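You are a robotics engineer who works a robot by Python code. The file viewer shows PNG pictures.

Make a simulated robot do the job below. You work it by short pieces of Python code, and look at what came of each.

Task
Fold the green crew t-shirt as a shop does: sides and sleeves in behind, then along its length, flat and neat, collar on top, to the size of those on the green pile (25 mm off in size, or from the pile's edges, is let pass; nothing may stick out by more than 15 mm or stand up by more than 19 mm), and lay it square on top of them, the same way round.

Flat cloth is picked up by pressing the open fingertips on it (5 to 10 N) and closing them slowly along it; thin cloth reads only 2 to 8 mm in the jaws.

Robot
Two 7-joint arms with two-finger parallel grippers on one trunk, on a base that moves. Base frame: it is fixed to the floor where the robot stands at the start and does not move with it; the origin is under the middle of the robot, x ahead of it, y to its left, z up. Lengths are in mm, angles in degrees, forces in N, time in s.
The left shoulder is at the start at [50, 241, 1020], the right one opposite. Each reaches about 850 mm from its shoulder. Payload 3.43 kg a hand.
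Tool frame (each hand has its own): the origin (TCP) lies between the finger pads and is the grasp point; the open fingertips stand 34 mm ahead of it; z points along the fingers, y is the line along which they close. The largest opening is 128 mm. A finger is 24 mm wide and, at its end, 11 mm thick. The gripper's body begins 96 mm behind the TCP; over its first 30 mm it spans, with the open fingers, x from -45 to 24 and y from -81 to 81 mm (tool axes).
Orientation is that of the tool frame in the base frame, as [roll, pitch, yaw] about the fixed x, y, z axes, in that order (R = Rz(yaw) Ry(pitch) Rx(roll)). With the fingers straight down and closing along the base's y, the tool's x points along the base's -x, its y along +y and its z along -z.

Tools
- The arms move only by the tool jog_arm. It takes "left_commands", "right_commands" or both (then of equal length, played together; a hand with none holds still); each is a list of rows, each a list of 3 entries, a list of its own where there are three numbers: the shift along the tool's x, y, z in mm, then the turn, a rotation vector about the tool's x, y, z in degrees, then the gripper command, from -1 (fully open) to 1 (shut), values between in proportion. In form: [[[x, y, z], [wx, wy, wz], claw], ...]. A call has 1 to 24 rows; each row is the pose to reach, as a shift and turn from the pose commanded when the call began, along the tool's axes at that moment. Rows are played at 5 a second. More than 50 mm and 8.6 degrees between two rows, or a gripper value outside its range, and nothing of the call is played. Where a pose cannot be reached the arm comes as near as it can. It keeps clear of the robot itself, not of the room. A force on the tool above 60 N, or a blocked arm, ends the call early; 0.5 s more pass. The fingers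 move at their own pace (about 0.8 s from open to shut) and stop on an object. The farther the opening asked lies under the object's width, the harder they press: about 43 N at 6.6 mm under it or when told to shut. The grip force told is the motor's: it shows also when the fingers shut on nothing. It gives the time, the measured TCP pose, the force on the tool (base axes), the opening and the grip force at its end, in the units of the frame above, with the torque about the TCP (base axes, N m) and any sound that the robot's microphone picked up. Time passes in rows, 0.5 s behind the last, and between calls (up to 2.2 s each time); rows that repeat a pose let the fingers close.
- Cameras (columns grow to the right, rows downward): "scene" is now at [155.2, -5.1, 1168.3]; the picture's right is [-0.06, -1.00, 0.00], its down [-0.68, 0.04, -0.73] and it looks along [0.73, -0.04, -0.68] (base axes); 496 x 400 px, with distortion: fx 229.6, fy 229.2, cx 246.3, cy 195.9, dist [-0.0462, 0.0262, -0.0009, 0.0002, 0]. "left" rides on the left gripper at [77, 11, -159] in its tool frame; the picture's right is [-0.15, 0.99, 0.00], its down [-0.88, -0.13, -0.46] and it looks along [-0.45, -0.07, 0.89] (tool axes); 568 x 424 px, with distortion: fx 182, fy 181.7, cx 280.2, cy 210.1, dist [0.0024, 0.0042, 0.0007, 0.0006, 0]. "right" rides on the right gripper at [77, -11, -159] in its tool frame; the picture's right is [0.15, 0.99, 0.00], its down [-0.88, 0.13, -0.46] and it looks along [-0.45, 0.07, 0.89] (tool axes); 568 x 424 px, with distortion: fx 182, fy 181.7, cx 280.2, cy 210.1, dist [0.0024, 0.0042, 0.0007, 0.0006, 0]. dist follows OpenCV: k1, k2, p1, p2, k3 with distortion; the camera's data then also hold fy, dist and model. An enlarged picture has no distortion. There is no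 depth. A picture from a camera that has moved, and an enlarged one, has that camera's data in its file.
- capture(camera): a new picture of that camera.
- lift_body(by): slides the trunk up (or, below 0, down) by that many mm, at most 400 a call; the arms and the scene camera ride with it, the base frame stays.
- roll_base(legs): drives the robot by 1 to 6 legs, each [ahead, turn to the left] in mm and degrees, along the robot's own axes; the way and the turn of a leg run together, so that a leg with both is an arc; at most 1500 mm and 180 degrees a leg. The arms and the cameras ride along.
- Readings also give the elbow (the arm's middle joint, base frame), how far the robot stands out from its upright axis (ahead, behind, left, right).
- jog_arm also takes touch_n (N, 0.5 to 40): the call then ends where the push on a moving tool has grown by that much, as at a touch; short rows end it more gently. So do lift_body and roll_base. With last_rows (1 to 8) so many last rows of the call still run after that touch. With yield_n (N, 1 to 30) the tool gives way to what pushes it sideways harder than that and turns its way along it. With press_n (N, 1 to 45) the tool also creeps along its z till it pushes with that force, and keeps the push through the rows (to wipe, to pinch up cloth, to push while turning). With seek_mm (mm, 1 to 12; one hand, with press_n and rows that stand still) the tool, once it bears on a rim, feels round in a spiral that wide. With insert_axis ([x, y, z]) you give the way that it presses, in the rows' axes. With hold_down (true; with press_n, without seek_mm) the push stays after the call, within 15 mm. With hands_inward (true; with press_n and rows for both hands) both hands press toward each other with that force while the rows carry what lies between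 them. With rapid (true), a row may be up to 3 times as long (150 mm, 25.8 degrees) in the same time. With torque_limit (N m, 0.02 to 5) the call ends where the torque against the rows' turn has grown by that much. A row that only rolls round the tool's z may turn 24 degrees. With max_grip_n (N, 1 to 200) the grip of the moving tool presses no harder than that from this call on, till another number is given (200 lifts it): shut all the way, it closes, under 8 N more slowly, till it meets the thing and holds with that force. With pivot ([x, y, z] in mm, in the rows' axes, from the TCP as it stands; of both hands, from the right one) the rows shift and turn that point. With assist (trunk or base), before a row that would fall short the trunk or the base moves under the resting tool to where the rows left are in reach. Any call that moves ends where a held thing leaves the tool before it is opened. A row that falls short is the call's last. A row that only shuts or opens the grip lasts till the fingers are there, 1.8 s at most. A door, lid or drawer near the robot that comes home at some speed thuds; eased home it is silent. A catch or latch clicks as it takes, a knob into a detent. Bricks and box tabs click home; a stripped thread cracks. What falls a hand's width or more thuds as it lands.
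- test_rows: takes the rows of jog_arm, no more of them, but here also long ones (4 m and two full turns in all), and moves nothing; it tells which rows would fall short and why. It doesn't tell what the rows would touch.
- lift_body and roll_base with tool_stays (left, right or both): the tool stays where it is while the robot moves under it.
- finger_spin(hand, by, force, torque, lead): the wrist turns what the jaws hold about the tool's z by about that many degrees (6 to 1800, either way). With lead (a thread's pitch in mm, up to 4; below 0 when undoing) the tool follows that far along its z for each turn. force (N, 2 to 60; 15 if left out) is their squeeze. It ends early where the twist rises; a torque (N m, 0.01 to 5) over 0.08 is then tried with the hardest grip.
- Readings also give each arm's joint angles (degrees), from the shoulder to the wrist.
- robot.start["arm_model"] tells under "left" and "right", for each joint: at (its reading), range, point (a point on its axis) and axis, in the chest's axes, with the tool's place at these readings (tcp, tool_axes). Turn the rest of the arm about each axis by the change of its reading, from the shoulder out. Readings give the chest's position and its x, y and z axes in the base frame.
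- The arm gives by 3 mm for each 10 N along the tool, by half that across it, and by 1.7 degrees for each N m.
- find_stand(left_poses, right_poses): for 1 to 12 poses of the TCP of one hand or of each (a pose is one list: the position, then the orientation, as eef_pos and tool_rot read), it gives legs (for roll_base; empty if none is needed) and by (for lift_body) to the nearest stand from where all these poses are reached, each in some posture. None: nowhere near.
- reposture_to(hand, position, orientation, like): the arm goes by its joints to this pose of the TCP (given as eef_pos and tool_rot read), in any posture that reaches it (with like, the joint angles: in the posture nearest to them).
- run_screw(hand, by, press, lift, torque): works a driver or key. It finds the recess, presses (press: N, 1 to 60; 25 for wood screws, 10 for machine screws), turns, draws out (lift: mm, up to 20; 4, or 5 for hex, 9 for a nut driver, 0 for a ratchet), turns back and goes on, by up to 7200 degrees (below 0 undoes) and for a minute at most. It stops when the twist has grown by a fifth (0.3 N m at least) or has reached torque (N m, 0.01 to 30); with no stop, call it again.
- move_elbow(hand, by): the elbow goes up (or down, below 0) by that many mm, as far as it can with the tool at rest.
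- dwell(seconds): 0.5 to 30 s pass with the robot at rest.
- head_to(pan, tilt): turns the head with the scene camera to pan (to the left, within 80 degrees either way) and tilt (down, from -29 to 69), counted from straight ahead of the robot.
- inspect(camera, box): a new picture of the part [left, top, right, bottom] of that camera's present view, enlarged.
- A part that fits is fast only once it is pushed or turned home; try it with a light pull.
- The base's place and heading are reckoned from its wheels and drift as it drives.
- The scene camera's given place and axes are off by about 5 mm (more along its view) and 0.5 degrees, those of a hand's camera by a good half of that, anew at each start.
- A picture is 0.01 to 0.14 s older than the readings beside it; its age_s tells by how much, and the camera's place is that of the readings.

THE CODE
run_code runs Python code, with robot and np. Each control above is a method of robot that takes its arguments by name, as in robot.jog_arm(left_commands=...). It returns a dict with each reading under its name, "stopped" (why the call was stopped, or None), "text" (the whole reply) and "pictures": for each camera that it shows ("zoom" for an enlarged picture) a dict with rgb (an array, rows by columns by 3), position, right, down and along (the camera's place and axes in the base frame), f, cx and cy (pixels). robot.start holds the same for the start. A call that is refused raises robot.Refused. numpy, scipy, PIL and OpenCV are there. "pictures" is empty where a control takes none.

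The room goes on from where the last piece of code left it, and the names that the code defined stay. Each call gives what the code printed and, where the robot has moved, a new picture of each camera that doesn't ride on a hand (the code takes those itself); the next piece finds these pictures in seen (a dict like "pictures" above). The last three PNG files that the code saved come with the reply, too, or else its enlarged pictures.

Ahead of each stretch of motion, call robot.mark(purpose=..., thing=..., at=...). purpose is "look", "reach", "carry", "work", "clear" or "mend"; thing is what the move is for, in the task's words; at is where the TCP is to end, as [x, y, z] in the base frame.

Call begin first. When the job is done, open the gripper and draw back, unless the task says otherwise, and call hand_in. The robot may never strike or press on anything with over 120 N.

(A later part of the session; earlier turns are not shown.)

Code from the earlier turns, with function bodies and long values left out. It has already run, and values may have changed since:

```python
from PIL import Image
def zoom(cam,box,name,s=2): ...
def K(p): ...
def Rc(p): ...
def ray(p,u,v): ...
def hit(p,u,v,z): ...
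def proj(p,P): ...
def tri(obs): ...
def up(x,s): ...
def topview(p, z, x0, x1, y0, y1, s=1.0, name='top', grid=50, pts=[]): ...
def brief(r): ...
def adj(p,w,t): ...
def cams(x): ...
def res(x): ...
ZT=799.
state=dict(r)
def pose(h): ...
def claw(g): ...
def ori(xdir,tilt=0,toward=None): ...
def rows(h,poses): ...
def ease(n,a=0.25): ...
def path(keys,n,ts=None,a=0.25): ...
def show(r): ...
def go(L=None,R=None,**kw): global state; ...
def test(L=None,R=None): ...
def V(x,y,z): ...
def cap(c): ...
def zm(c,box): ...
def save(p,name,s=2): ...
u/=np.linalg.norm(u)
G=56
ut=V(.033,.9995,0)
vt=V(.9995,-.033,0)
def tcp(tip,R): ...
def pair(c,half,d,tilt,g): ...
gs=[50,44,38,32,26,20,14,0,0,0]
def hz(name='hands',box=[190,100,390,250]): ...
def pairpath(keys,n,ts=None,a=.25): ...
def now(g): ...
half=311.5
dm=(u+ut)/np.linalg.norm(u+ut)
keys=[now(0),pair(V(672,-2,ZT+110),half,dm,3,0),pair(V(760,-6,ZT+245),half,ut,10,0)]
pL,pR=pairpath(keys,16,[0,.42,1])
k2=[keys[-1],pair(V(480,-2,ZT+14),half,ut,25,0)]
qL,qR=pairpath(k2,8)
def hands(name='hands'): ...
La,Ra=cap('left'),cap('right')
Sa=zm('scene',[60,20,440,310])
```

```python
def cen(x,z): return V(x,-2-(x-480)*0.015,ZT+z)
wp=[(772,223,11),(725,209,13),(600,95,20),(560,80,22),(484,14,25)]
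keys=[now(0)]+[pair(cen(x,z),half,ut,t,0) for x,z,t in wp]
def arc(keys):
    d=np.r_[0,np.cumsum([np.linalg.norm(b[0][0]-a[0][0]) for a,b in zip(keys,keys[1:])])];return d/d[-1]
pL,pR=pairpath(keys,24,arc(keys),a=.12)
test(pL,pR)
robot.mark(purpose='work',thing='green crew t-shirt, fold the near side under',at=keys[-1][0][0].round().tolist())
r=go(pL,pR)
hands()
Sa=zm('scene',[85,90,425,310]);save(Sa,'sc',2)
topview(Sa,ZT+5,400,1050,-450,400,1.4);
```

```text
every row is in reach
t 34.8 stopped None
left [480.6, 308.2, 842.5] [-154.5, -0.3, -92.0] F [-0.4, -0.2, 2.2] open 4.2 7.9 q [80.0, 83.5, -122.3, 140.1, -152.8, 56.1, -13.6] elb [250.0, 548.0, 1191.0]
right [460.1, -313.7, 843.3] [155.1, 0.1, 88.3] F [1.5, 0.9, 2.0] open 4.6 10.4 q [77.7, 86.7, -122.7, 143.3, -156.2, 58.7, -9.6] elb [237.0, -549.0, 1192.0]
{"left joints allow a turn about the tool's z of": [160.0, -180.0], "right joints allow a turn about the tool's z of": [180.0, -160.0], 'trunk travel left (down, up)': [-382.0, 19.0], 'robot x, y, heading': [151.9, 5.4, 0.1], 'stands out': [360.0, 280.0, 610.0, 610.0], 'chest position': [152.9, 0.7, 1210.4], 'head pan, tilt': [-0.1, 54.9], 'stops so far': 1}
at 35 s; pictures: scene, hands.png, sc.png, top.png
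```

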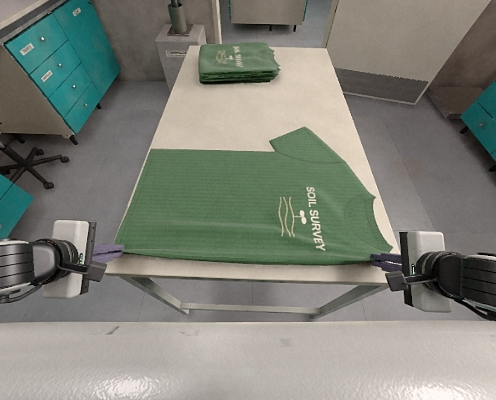

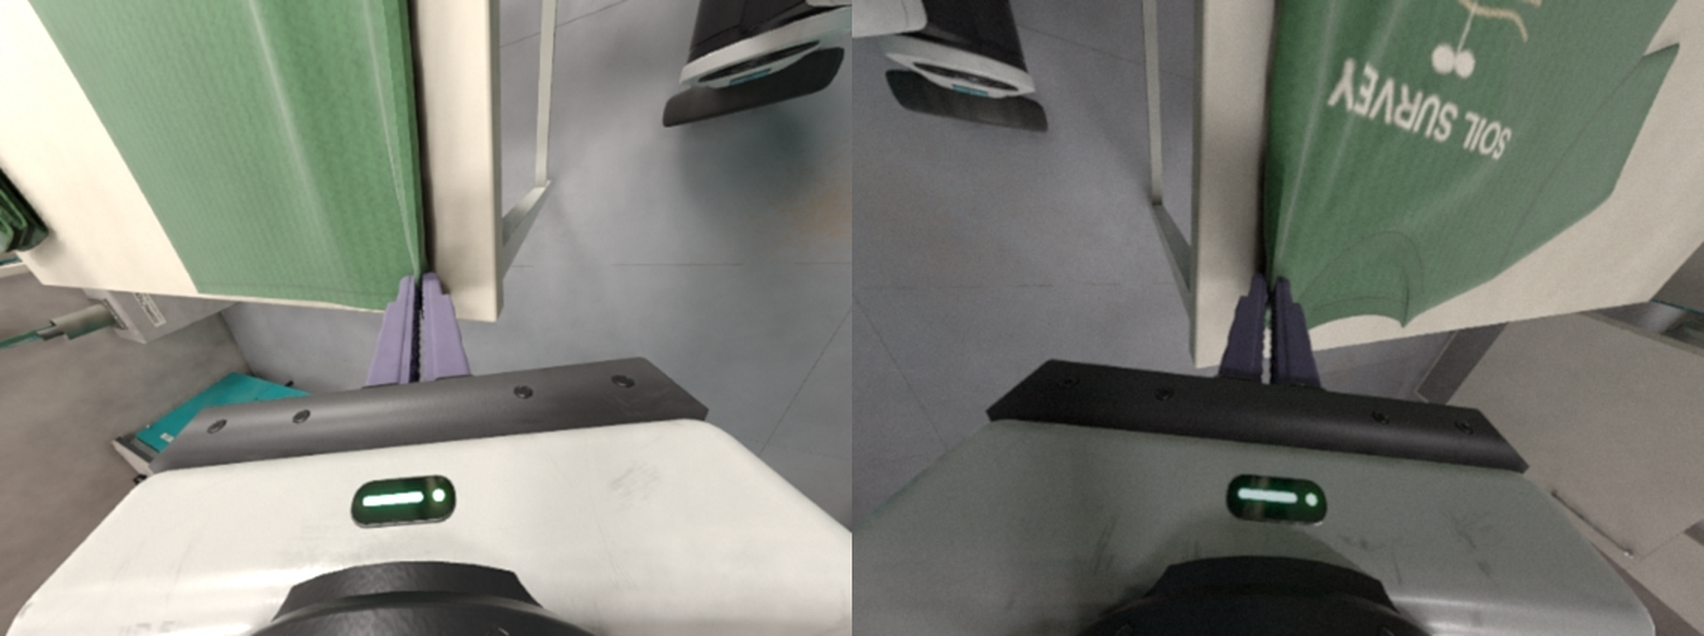

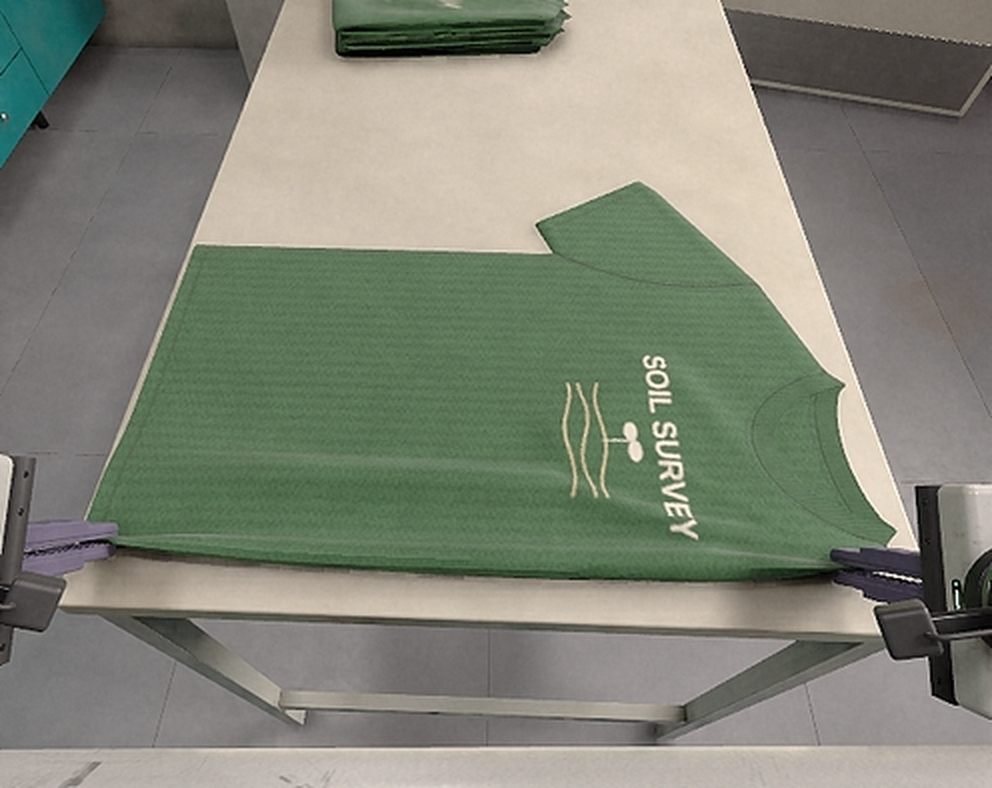

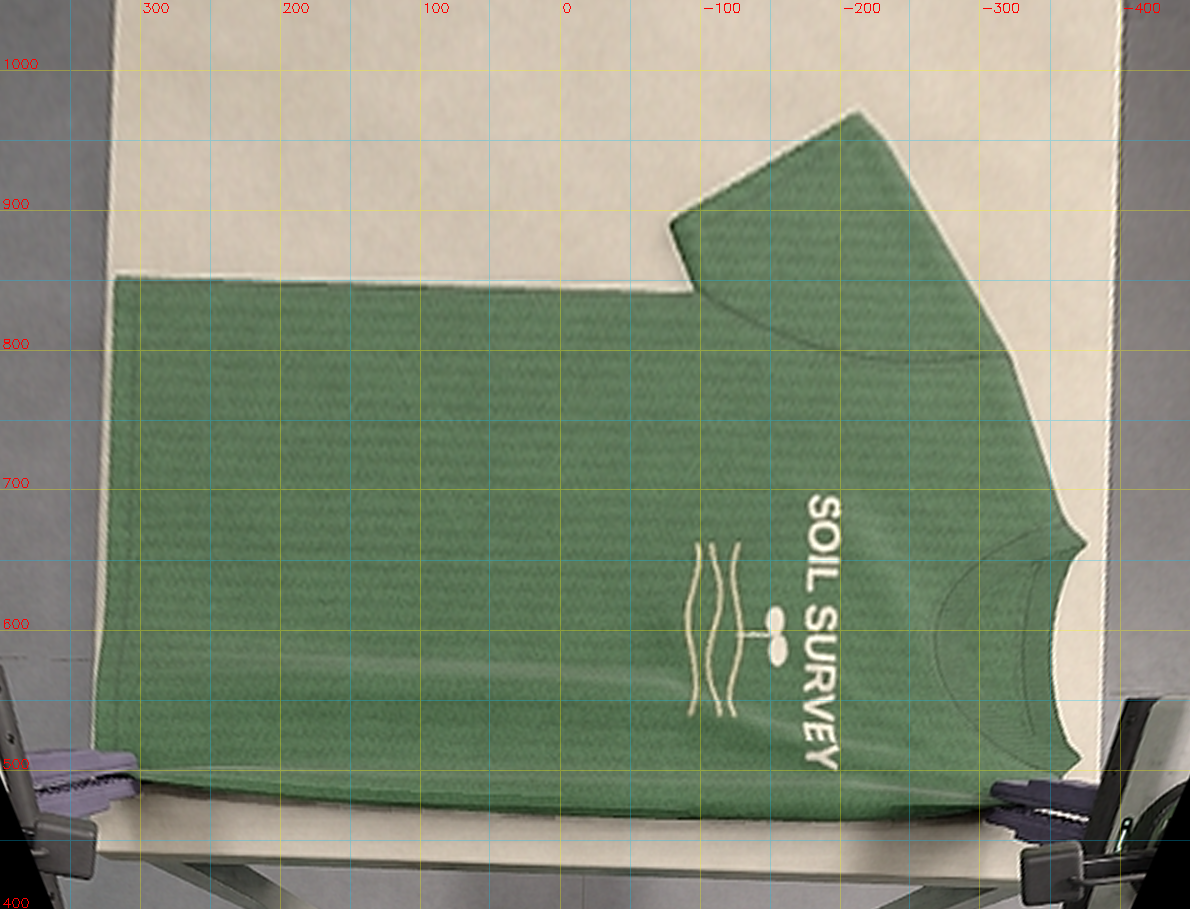

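```python
robot.mark(purpose='clear',thing='green crew t-shirt, near fold',at=(pose('left')[0]+V(-8,0,45)).round().tolist())
k0=now(26)
r=go([k0[0]],[k0[1]])
gL=V(743,299,ZT);gR=V(723,-309,ZT);d2=(gL-gR)/np.linalg.norm(gL-gR)
oL,oR=ori(-d2),ori(d2)
k0=now(26)
k1=tuple((p+V(-6,0,40),R,34) for p,R,g in k0)
k2=((gL+V(-130,0,115),ori(-d2,8,vt),G),(gR+V(-130,0,115),ori(d2,8,vt),G))
k3=((gL+V(0,0,66),oL,G),(gR+V(0,0,66),oR,G))
pL,pR=pairpath([k0,k1,k2,k3],15,[0,.2,.62,1],a=.2)
test(pL,pR)
robot.mark(purpose='reach',thing='green crew t-shirt, far fold line at hem and shoulder',at=(gL+V(0,0,37)).round().tolist())
r=go(pL,pR)
La,Ra=hands()
Sa=zm('scene',[85,90,425,310]);save(Sa,'sc',2)
topview(Sa,ZT+5,400,1050,-450,400,1.4,pts=[gL,gR]);
```

```text
t 35.7 stopped None
left [480.6, 308.2, 842.4] [-154.6, -0.3, -91.9] F [-0.6, 0.1, 1.9] open 26.4 0.0 q [80.1, 83.5, -122.3, 140.1, -152.7, 56.1, -13.6] elb [250.0, 548.0, 1191.0]
right [459.8, -313.8, 843.1] [154.7, 0.1, 88.3] F [0.8, 0.7, 0.6] open 25.7 0.0 q [77.4, 86.8, -122.9, 143.5, -157.3, 58.6, -9.1] elb [236.0, -549.0, 1192.0]
{"left joints allow a turn about the tool's z of": [160.0, -180.0], "right joints allow a turn about the tool's z of": [180.0, -160.0], 'trunk travel left (down, up)': [-382.0, 19.0], 'robot x, y, heading': [151.9, 5.3, 0.1], 'stands out': [370.0, 280.0, 610.0, 610.0], 'chest position': [153.0, 0.6, 1210.3], 'head pan, tilt': [-0.1, 54.9], 'stops so far': 1, 'left_mean force': [-0.45, 0.04, 2.06], 'right_mean force': [1.14, 0.79, 1.09]}
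left hand would fall short: row 3, 4 (row 3: joint 4 at its end (1 is at the shoulder); short by 6.0 mm and 0.0 degrees; another posture of the arm reaches the last pose; with assist the robot looks for a place from which the rows are in reach)
right hand would fall short: row 2, 3, 4, 5 (row 2: joint 4 at its end (1 is at the shoulder); short by 13.0 mm and 0.0 degrees; another posture of the arm reaches the last pose; with assist the robot looks for a place from which the rows are in reach)
t 36.7 stopped None
left [475.9, 308.5, 858.6] [-154.6, -0.3, -91.9] F [-2.0, 0.4, 0.4] open 29.2 0.2 q [81.5, 86.2, -120.8, 142.8, -149.8, 57.7, -16.4] elb [237.0, 550.0, 1195.0]
right [459.9, -314.7, 847.0] [155.2, 0.1, 88.3] F [-0.5, 0.8, 1.4] open 28.6 0.1 q [78.1, 87.5, -122.2, 143.8, -155.1, 58.9, -10.6] elb [233.0, -549.0, 1194.0]
{'right hand out of reach, approached as far as the arm can': 'row 2 (row 2: joint 4 at its end (1 is at the shoulder); short by 13.0 mm and 0.0 degrees)', "left joints allow a turn about the tool's z of": [160.0, -190.0], "right joints allow a turn about the tool's z of": [180.0, -160.0], 'trunk travel left (down, up)': [-382.0, 19.0], 'robot x, y, heading': [151.9, 5.4, 0.1], 'stands out': [360.0, 280.0, 610.0, 610.0], 'chest position': [153.1, 0.7, 1210.3], 'head pan, tilt': [-0.1, 54.9], 'stops so far': 1}
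at 37 s; pictures: scene, hands.png, sc.png, top.png
```

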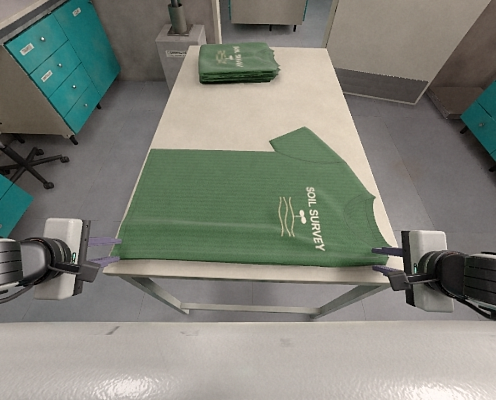

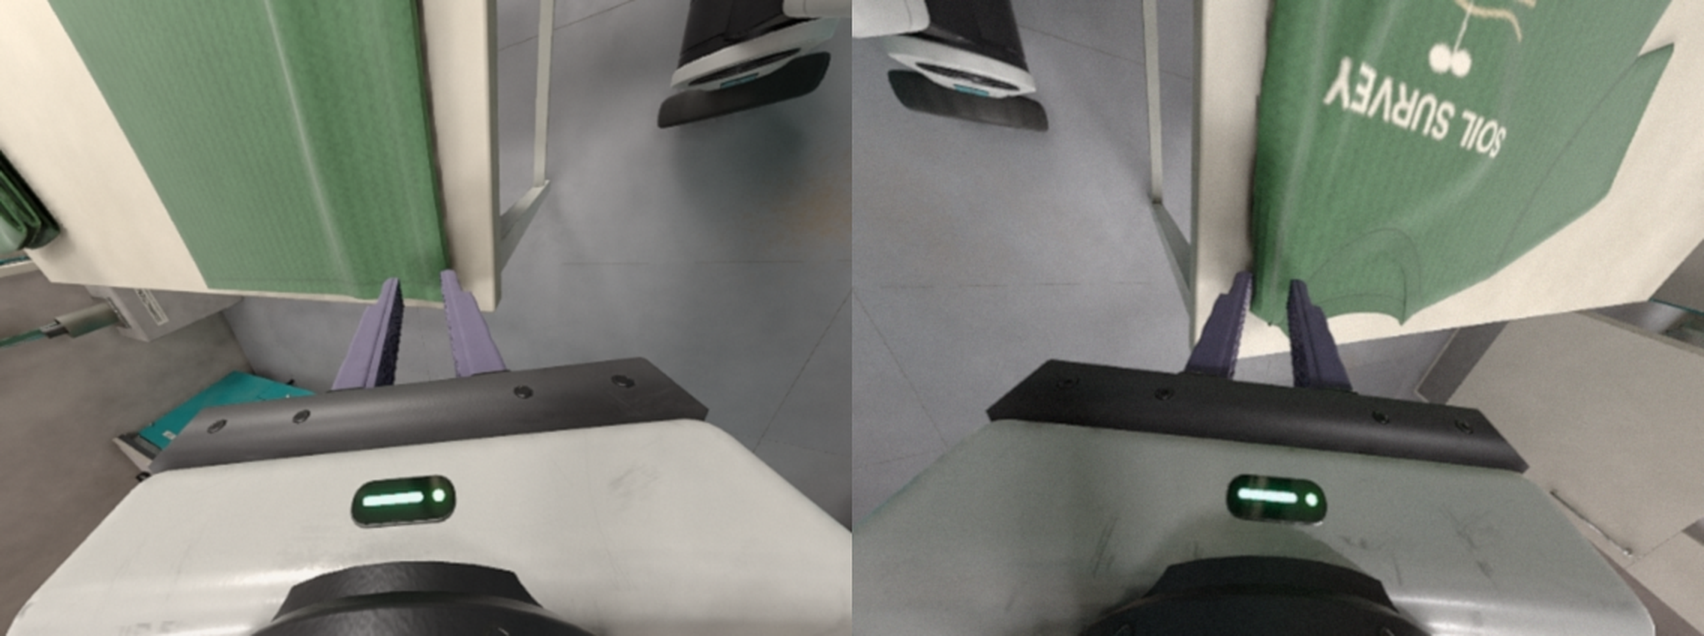

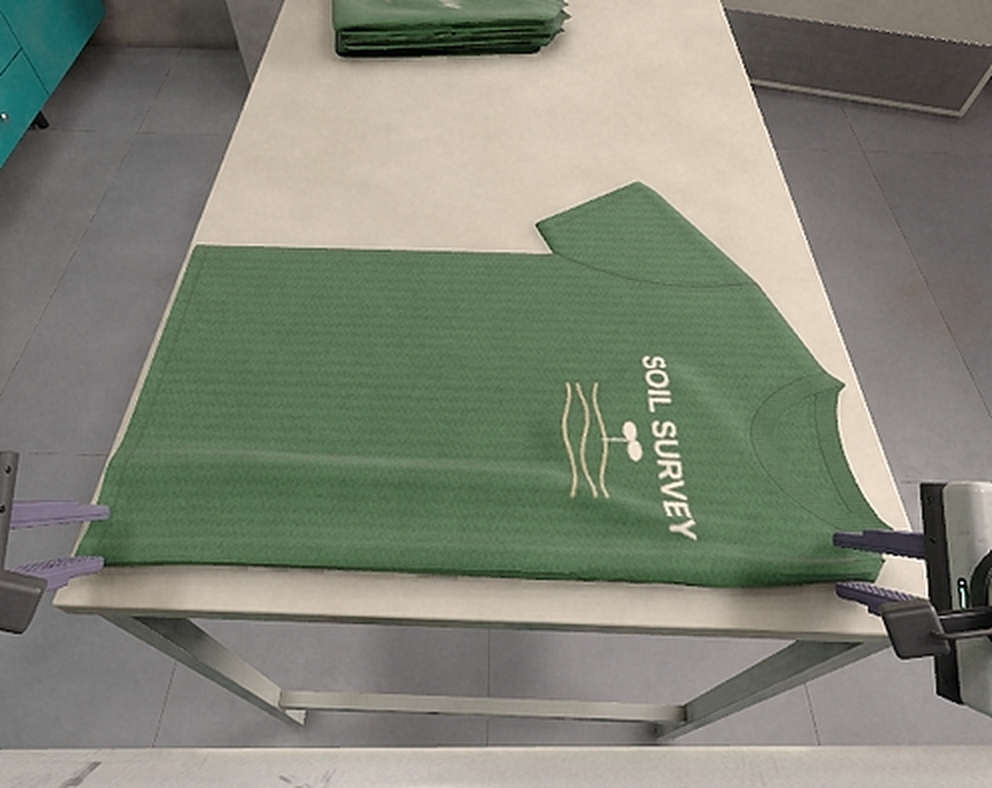

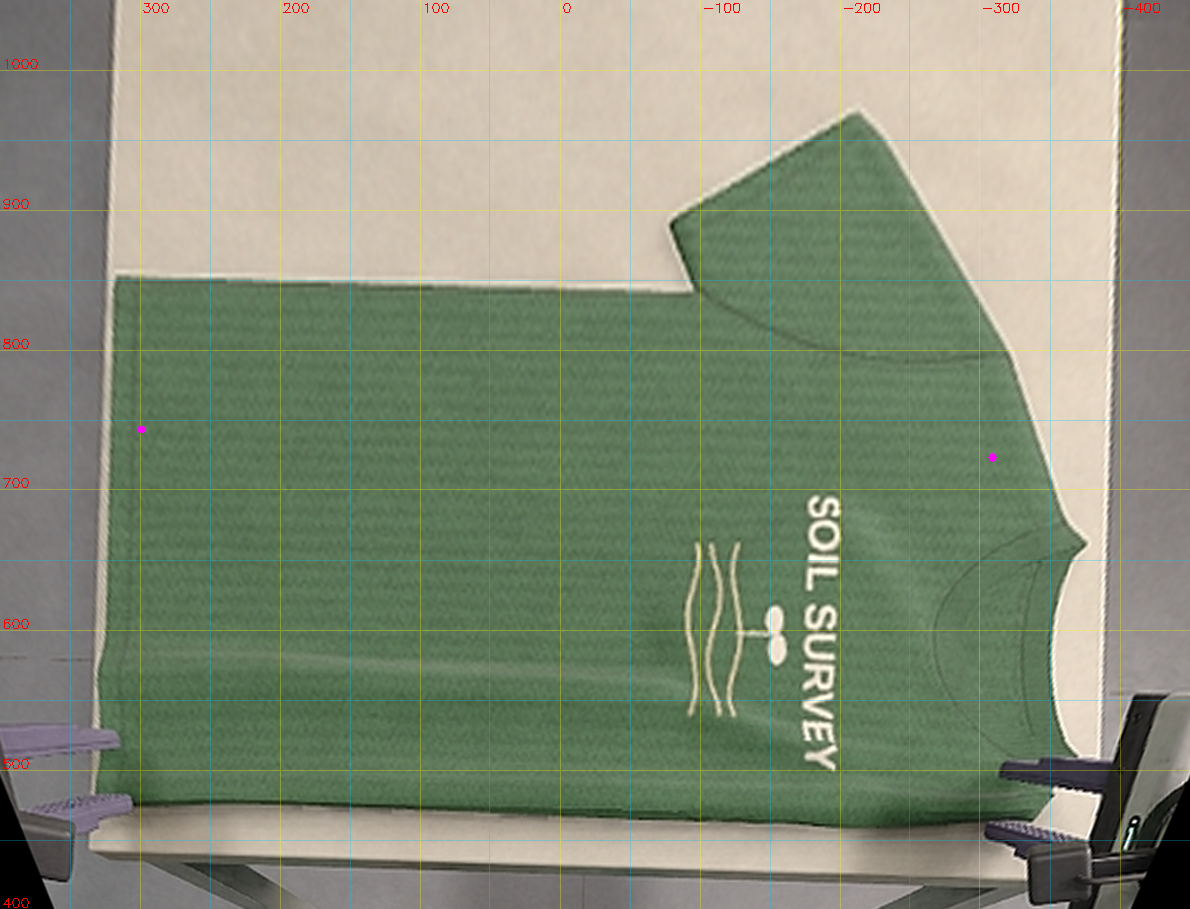

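```python
def test(L=None,R=None,must=True):
    a={}
    if L: a['left_commands']=rows('left',L)
    if R: a['right_commands']=rows('right',R)
    t=robot.test_rows(**a)['text'];print(t)
    if must and 'short' in t: raise SystemExit('not in reach')
gL=V(746,299,ZT);gR=V(727,-308,ZT);d2=(gL-gR)/np.linalg.norm(gL-gR)
oL,oR=ori(-d2),ori(d2)
k0=now(29)
k1=((V(488,308,880),ori(-d2,13,vt),34),(V(468,-314,876),ori(d2,13,vt),34))
k2=((gL+V(-130,3,105),ori(-d2,3,vt),G),(gR+V(-130,-3,105),ori(d2,3,vt),G))
k3=((gL+V(0,0,64),oL,G),(gR+V(0,0,64),oR,G))
pL,pR=pairpath([k0,k1,k2,k3],14,[0,.2,.62,1],a=.2)
test(pL,pR)
r=go(pL,pR)
La,Ra=hands()
topview(La,ZT+3,440,900,150,400,2,'l',pts=[gL]);topview(Ra,ZT+3,440,900,-420,-120,2,'r',pts=[gR]);
```

```text
every row is in reach
t 40.3 stopped None
left [745.7, 299.1, 862.0] [179.8, 0.3, -91.6] F [-1.4, 0.5, 0.2] open 54.4 0.0 q [84.4, 32.1, -103.4, 55.4, -84.8, 74.2, -68.7] elb [473.0, 391.0, 1179.0]
right [726.3, -308.4, 864.1] [179.6, -0.2, 88.2] F [-1.2, -0.7, -0.1] open 57.1 0.0 q [84.8, 38.8, -102.9, 64.8, -86.8, 73.2, -62.0] elb [457.0, -418.0, 1183.0]
{"left joints allow a turn about the tool's z of": [100.0, -240.0], "right joints allow a turn about the tool's z of": [230.0, -110.0], 'trunk travel left (down, up)': [-382.0, 19.0], 'robot x, y, heading': [151.9, 5.3, 0.1], 'stands out': [660.0, 280.0, 450.0, 480.0], 'chest position': [153.1, 0.6, 1210.6], 'head pan, tilt': [-0.1, 54.9], 'stops so far': 1}
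at 40 s; pictures: scene, hands.png, l.png, r.png
```

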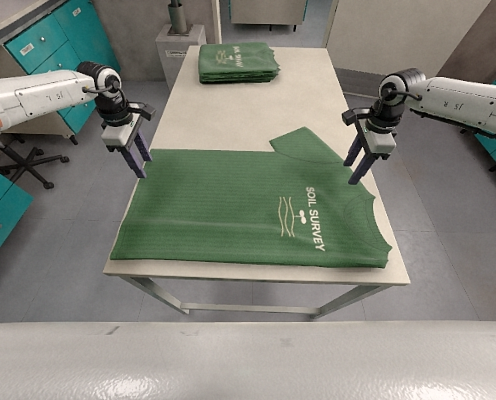

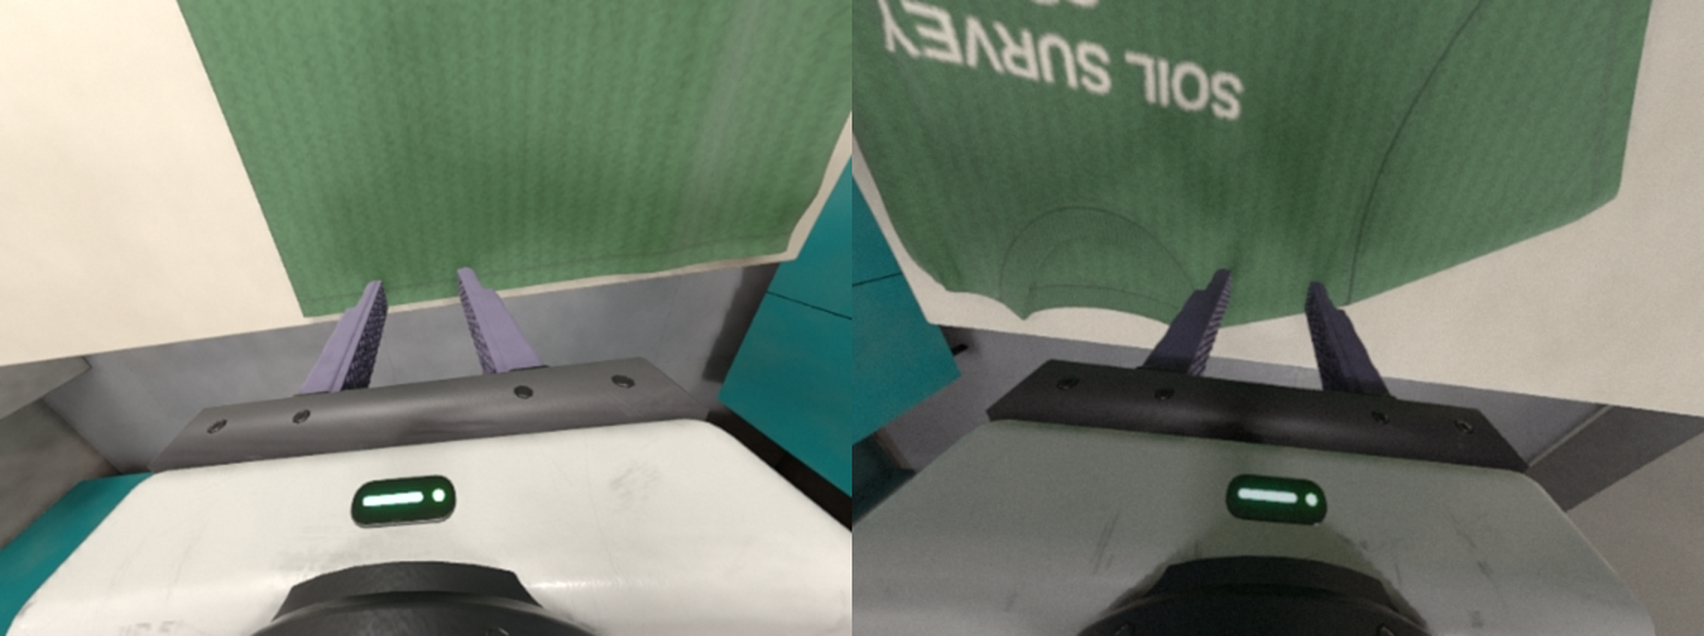

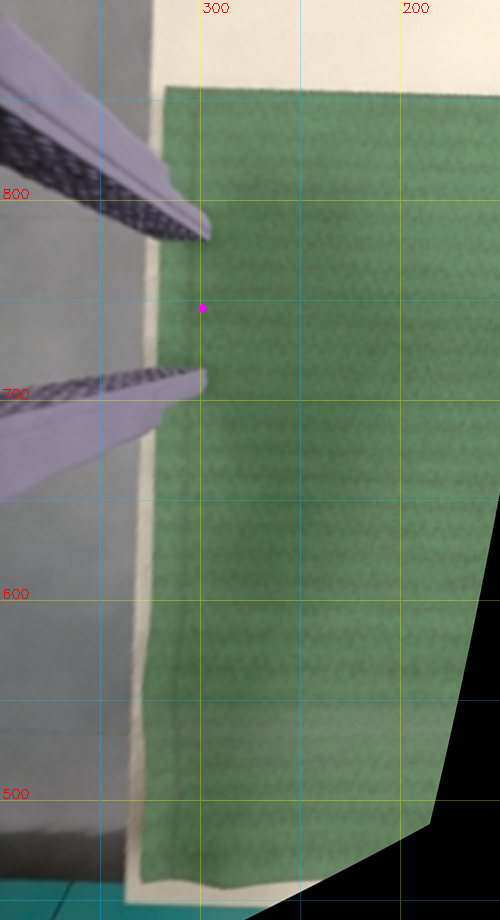

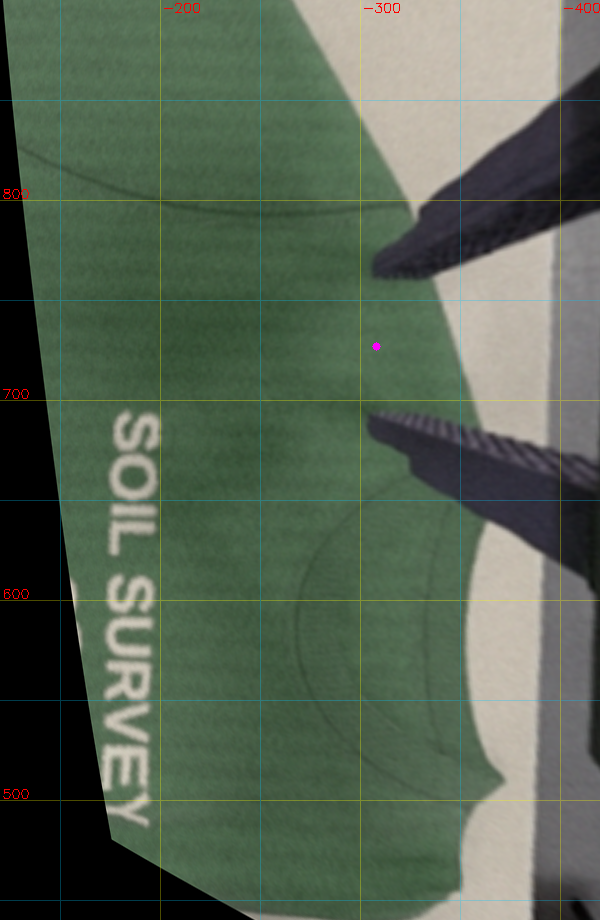

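```python
gL=V(748,299,ZT);gR=V(728,-310,ZT);d2=(gL-gR)/np.linalg.norm(gL-gR);v2=V(d2[1],-d2[0],0)
oL,oR=ori(-d2),ori(d2)
pL=path([(*pose('left'),G),(gL+V(0,0,39),oL,G)],3);pR=path([(*pose('right'),G),(gR+V(0,0,39),oR,G)],3)
r=go(pL+[pL[-1]]*5,pR+[pR[-1]]*5,press_n=7)
robot.mark(purpose='work',thing='green crew t-shirt, pinch the far fold line',at=(pose('left')[0]-v2*26).round().tolist())
gs=[52,48,44,40,36,32,28,24,20,16,12,0,0,0,0,0]
sh=lambda g:-v2*(G-max(g,4.5))/2
r=go([(pose('left')[0]+sh(g),oL,g) for g in gs],[(pose('right')[0]+sh(g),oR,g) for g in gs],press_n=7)
hz()
Sa=zm('scene',[85,90,425,310]);save(Sa,'sc',2)
topview(Sa,ZT+5,400,1050,-450,400,1.4,pts=[gL,gR]);
```

```text
t 42.1 stopped None
left [748.6, 300.1, 836.1] [-179.9, -0.2, -91.8] F [-1.9, -0.3, 5.8] open 54.4 0.3 q [81.2, 30.2, -103.0, 51.0, -84.7, 71.6, -71.2] elb [475.0, 382.0, 1164.0]
right [727.9, -308.8, 836.8] [-180.0, 0.2, 88.2] F [-0.8, -1.1, 7.4] open 54.4 0.8 q [81.7, 36.5, -103.1, 60.5, -87.1, 71.1, -63.6] elb [462.0, -408.0, 1169.0]
{"left joints allow a turn about the tool's z of": [100.0, -240.0], "right joints allow a turn about the tool's z of": [230.0, -100.0], 'trunk travel left (down, up)': [-382.0, 19.0], 'robot x, y, heading': [151.9, 5.4, 0.1], 'stands out': [660.0, 280.0, 440.0, 470.0], 'chest position': [151.7, 0.8, 1210.7], 'head pan, tilt': [-0.1, 54.9], 'stops so far': 1, 'left_mean force': [-2.09, 0.07, 4.2], 'right_mean force': [-0.57, -1.24, 5.53]}
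t 45.6 stopped None
left [723.7, 299.5, 836.1] [-179.8, -0.1, -91.8] F [1.7, 0.0, 6.5] open 4.2 10.2 q [82.2, 35.8, -104.1, 62.3, -86.9, 70.4, -65.3] elb [461.0, 409.0, 1170.0]
right [703.3, -308.1, 836.9] [179.9, -0.3, 88.1] F [0.4, 0.4, 8.4] open 4.6 43.1 q [82.3, 41.4, -103.7, 69.9, -88.8, 70.2, -59.0] elb [447.0, -430.0, 1173.0]
{"left joints allow a turn about the tool's z of": [100.0, -240.0], "right joints allow a turn about the tool's z of": [230.0, -110.0], 'trunk travel left (down, up)': [-382.0, 19.0], 'robot x, y, heading': [151.9, 5.4, 0.1], 'stands out': [640.0, 280.0, 470.0, 500.0], 'chest position': [152.0, 0.8, 1210.6], 'head pan, tilt': [-0.1, 54.9], 'stops so far': 1, 'left_mean force': [1.49, -0.17, 6.92], 'right_mean force': [0.49, 0.41, 7.22]}
at 46 s; pictures: scene, hands.png, sc.png, top.png
```

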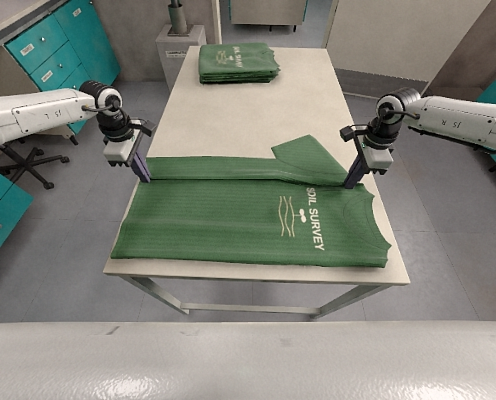

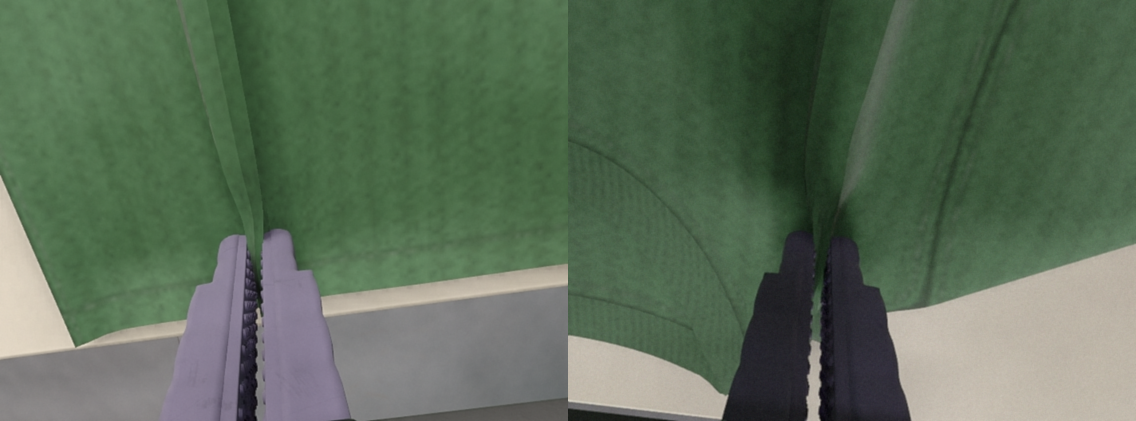

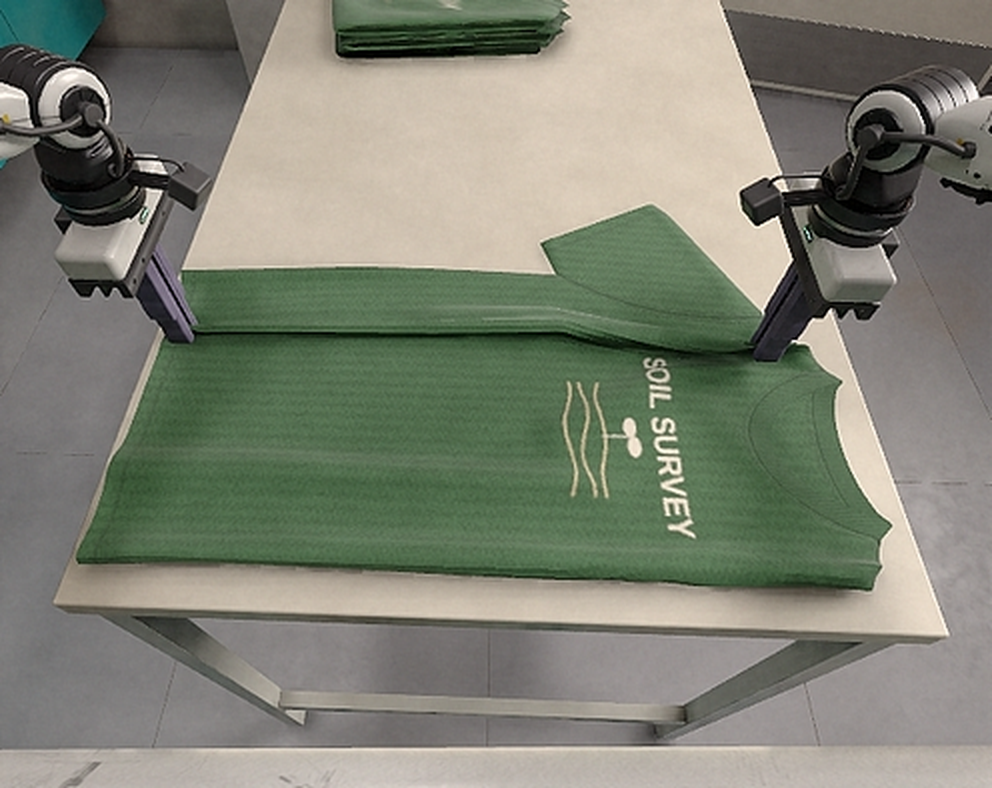

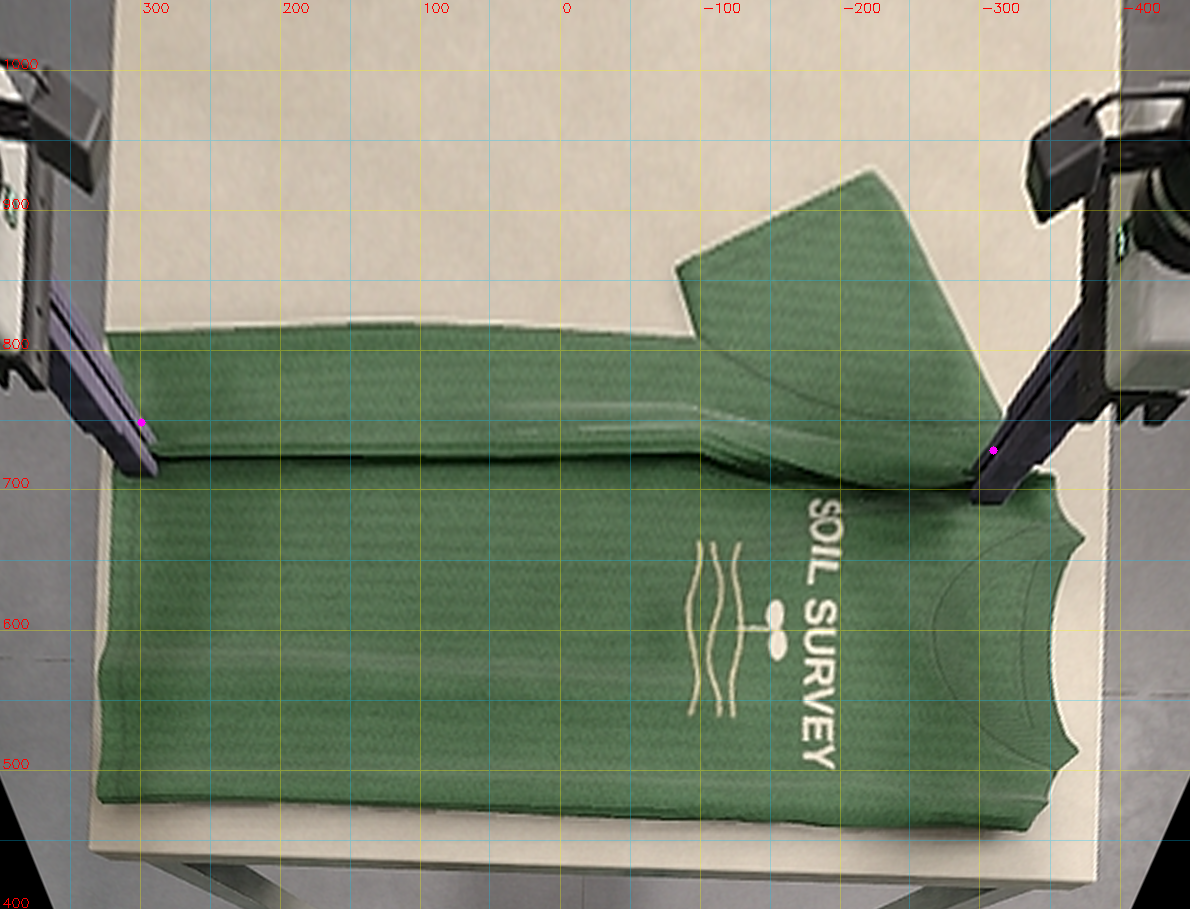

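```python
half=305.7
def cen(x,z): return V(x,-4.3-(x-713)*0.03,ZT+z)
wp=[(690,45,-2),(597,136,-6),(482,238,-8)]
keys=[now(0)]+[pair(cen(x,z),half,d2,t,0) for x,z,t in wp]
pL,pR=pairpath(keys,20,arc(keys),a=.2)
k2=[keys[-1],pair(cen(600,100),half,d2,-12,0),pair(cen(716,13),half,d2,-14,0)]
qL,qR=pairpath(k2,4)
test(pL+qL,pR+qR,False)
test(pL,pR)
robot.mark(purpose='work',thing='green crew t-shirt, fold the far side under',at=keys[-1][0][0].round().tolist())
r=go(pL,pR)
La,Ra=hands()
Sa=cap('scene');save(Sa,'sc',2)
```

```text
every row is in reach
every row is in reach
t 50.0 stopped None
left [496.9, 308.1, 1067.7] [171.8, 0.4, -92.0] F [-0.4, -0.3, -0.3] open 4.2 9.5 q [110.1, 68.1, -95.4, 118.4, -70.9, 103.7, -40.1] elb [328.0, 523.0, 1255.0]
right [476.7, -302.5, 1067.8] [-171.7, 0.1, 88.1] F [-1.8, 0.8, 0.3] open 4.4 43.2 q [109.4, 71.2, -93.3, 123.1, -69.5, 104.1, -33.7] elb [317.0, -527.0, 1249.0]
{"left joints allow a turn about the tool's z of": [130.0, -210.0], "right joints allow a turn about the tool's z of": [210.0, -140.0], 'trunk travel left (down, up)': [-382.0, 19.0], 'robot x, y, heading': [151.9, 5.3, 0.1], 'stands out': [430.0, 280.0, 580.0, 590.0], 'chest position': [153.2, 0.4, 1210.4], 'head pan, tilt': [-0.1, 54.9], 'stops so far': 1}
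at 51 s; pictures: scene, hands.png, sc.png
```

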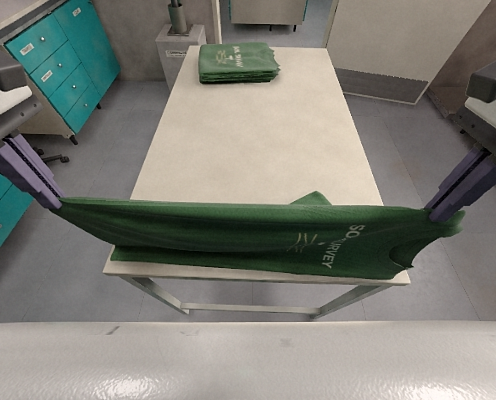

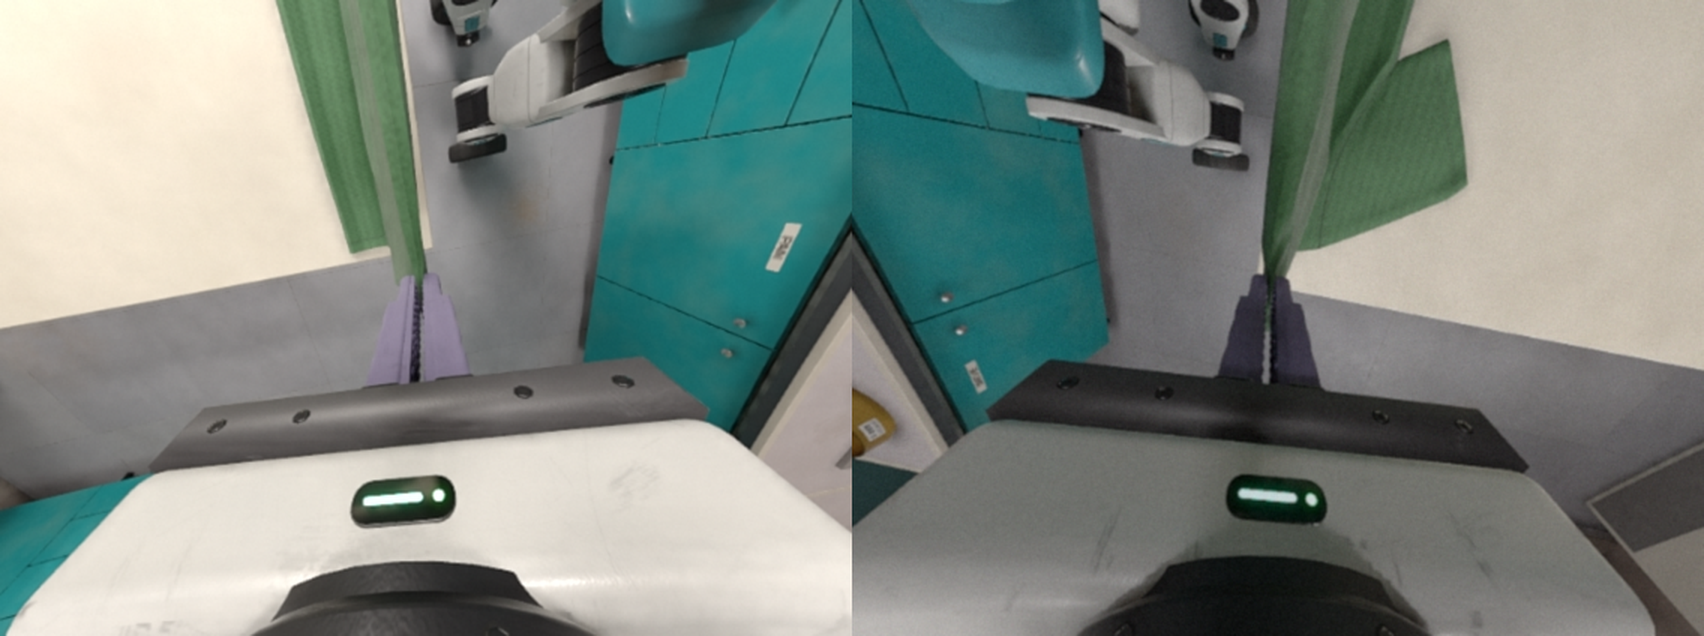

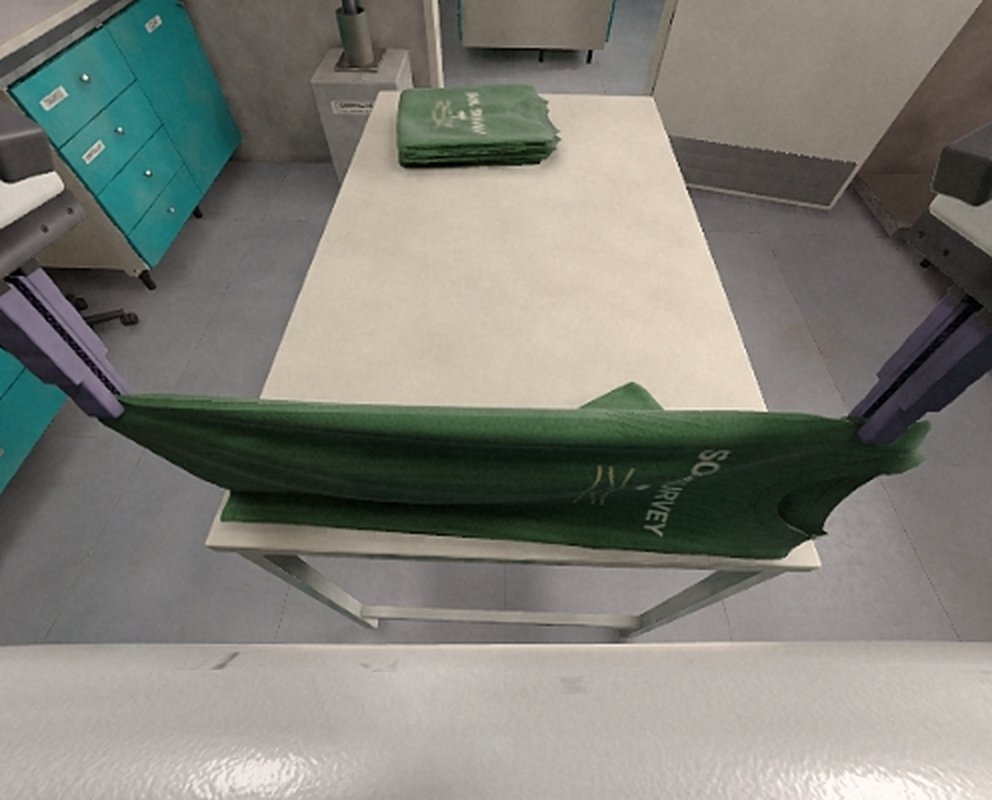

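```python
zr=zm('right',[260,0,420,190]);save(zr,'zr',2)
topview(Ra,ZT+4,400,800,-400,0,2.2,'r');topview(La,ZT+4,400,800,0,400,2.2,'l');
print(Ra['position'])
```

```text
[ 492.48 -225.12 1226.65]
at 51 s; pictures: zr.png, r.png, l.png
```

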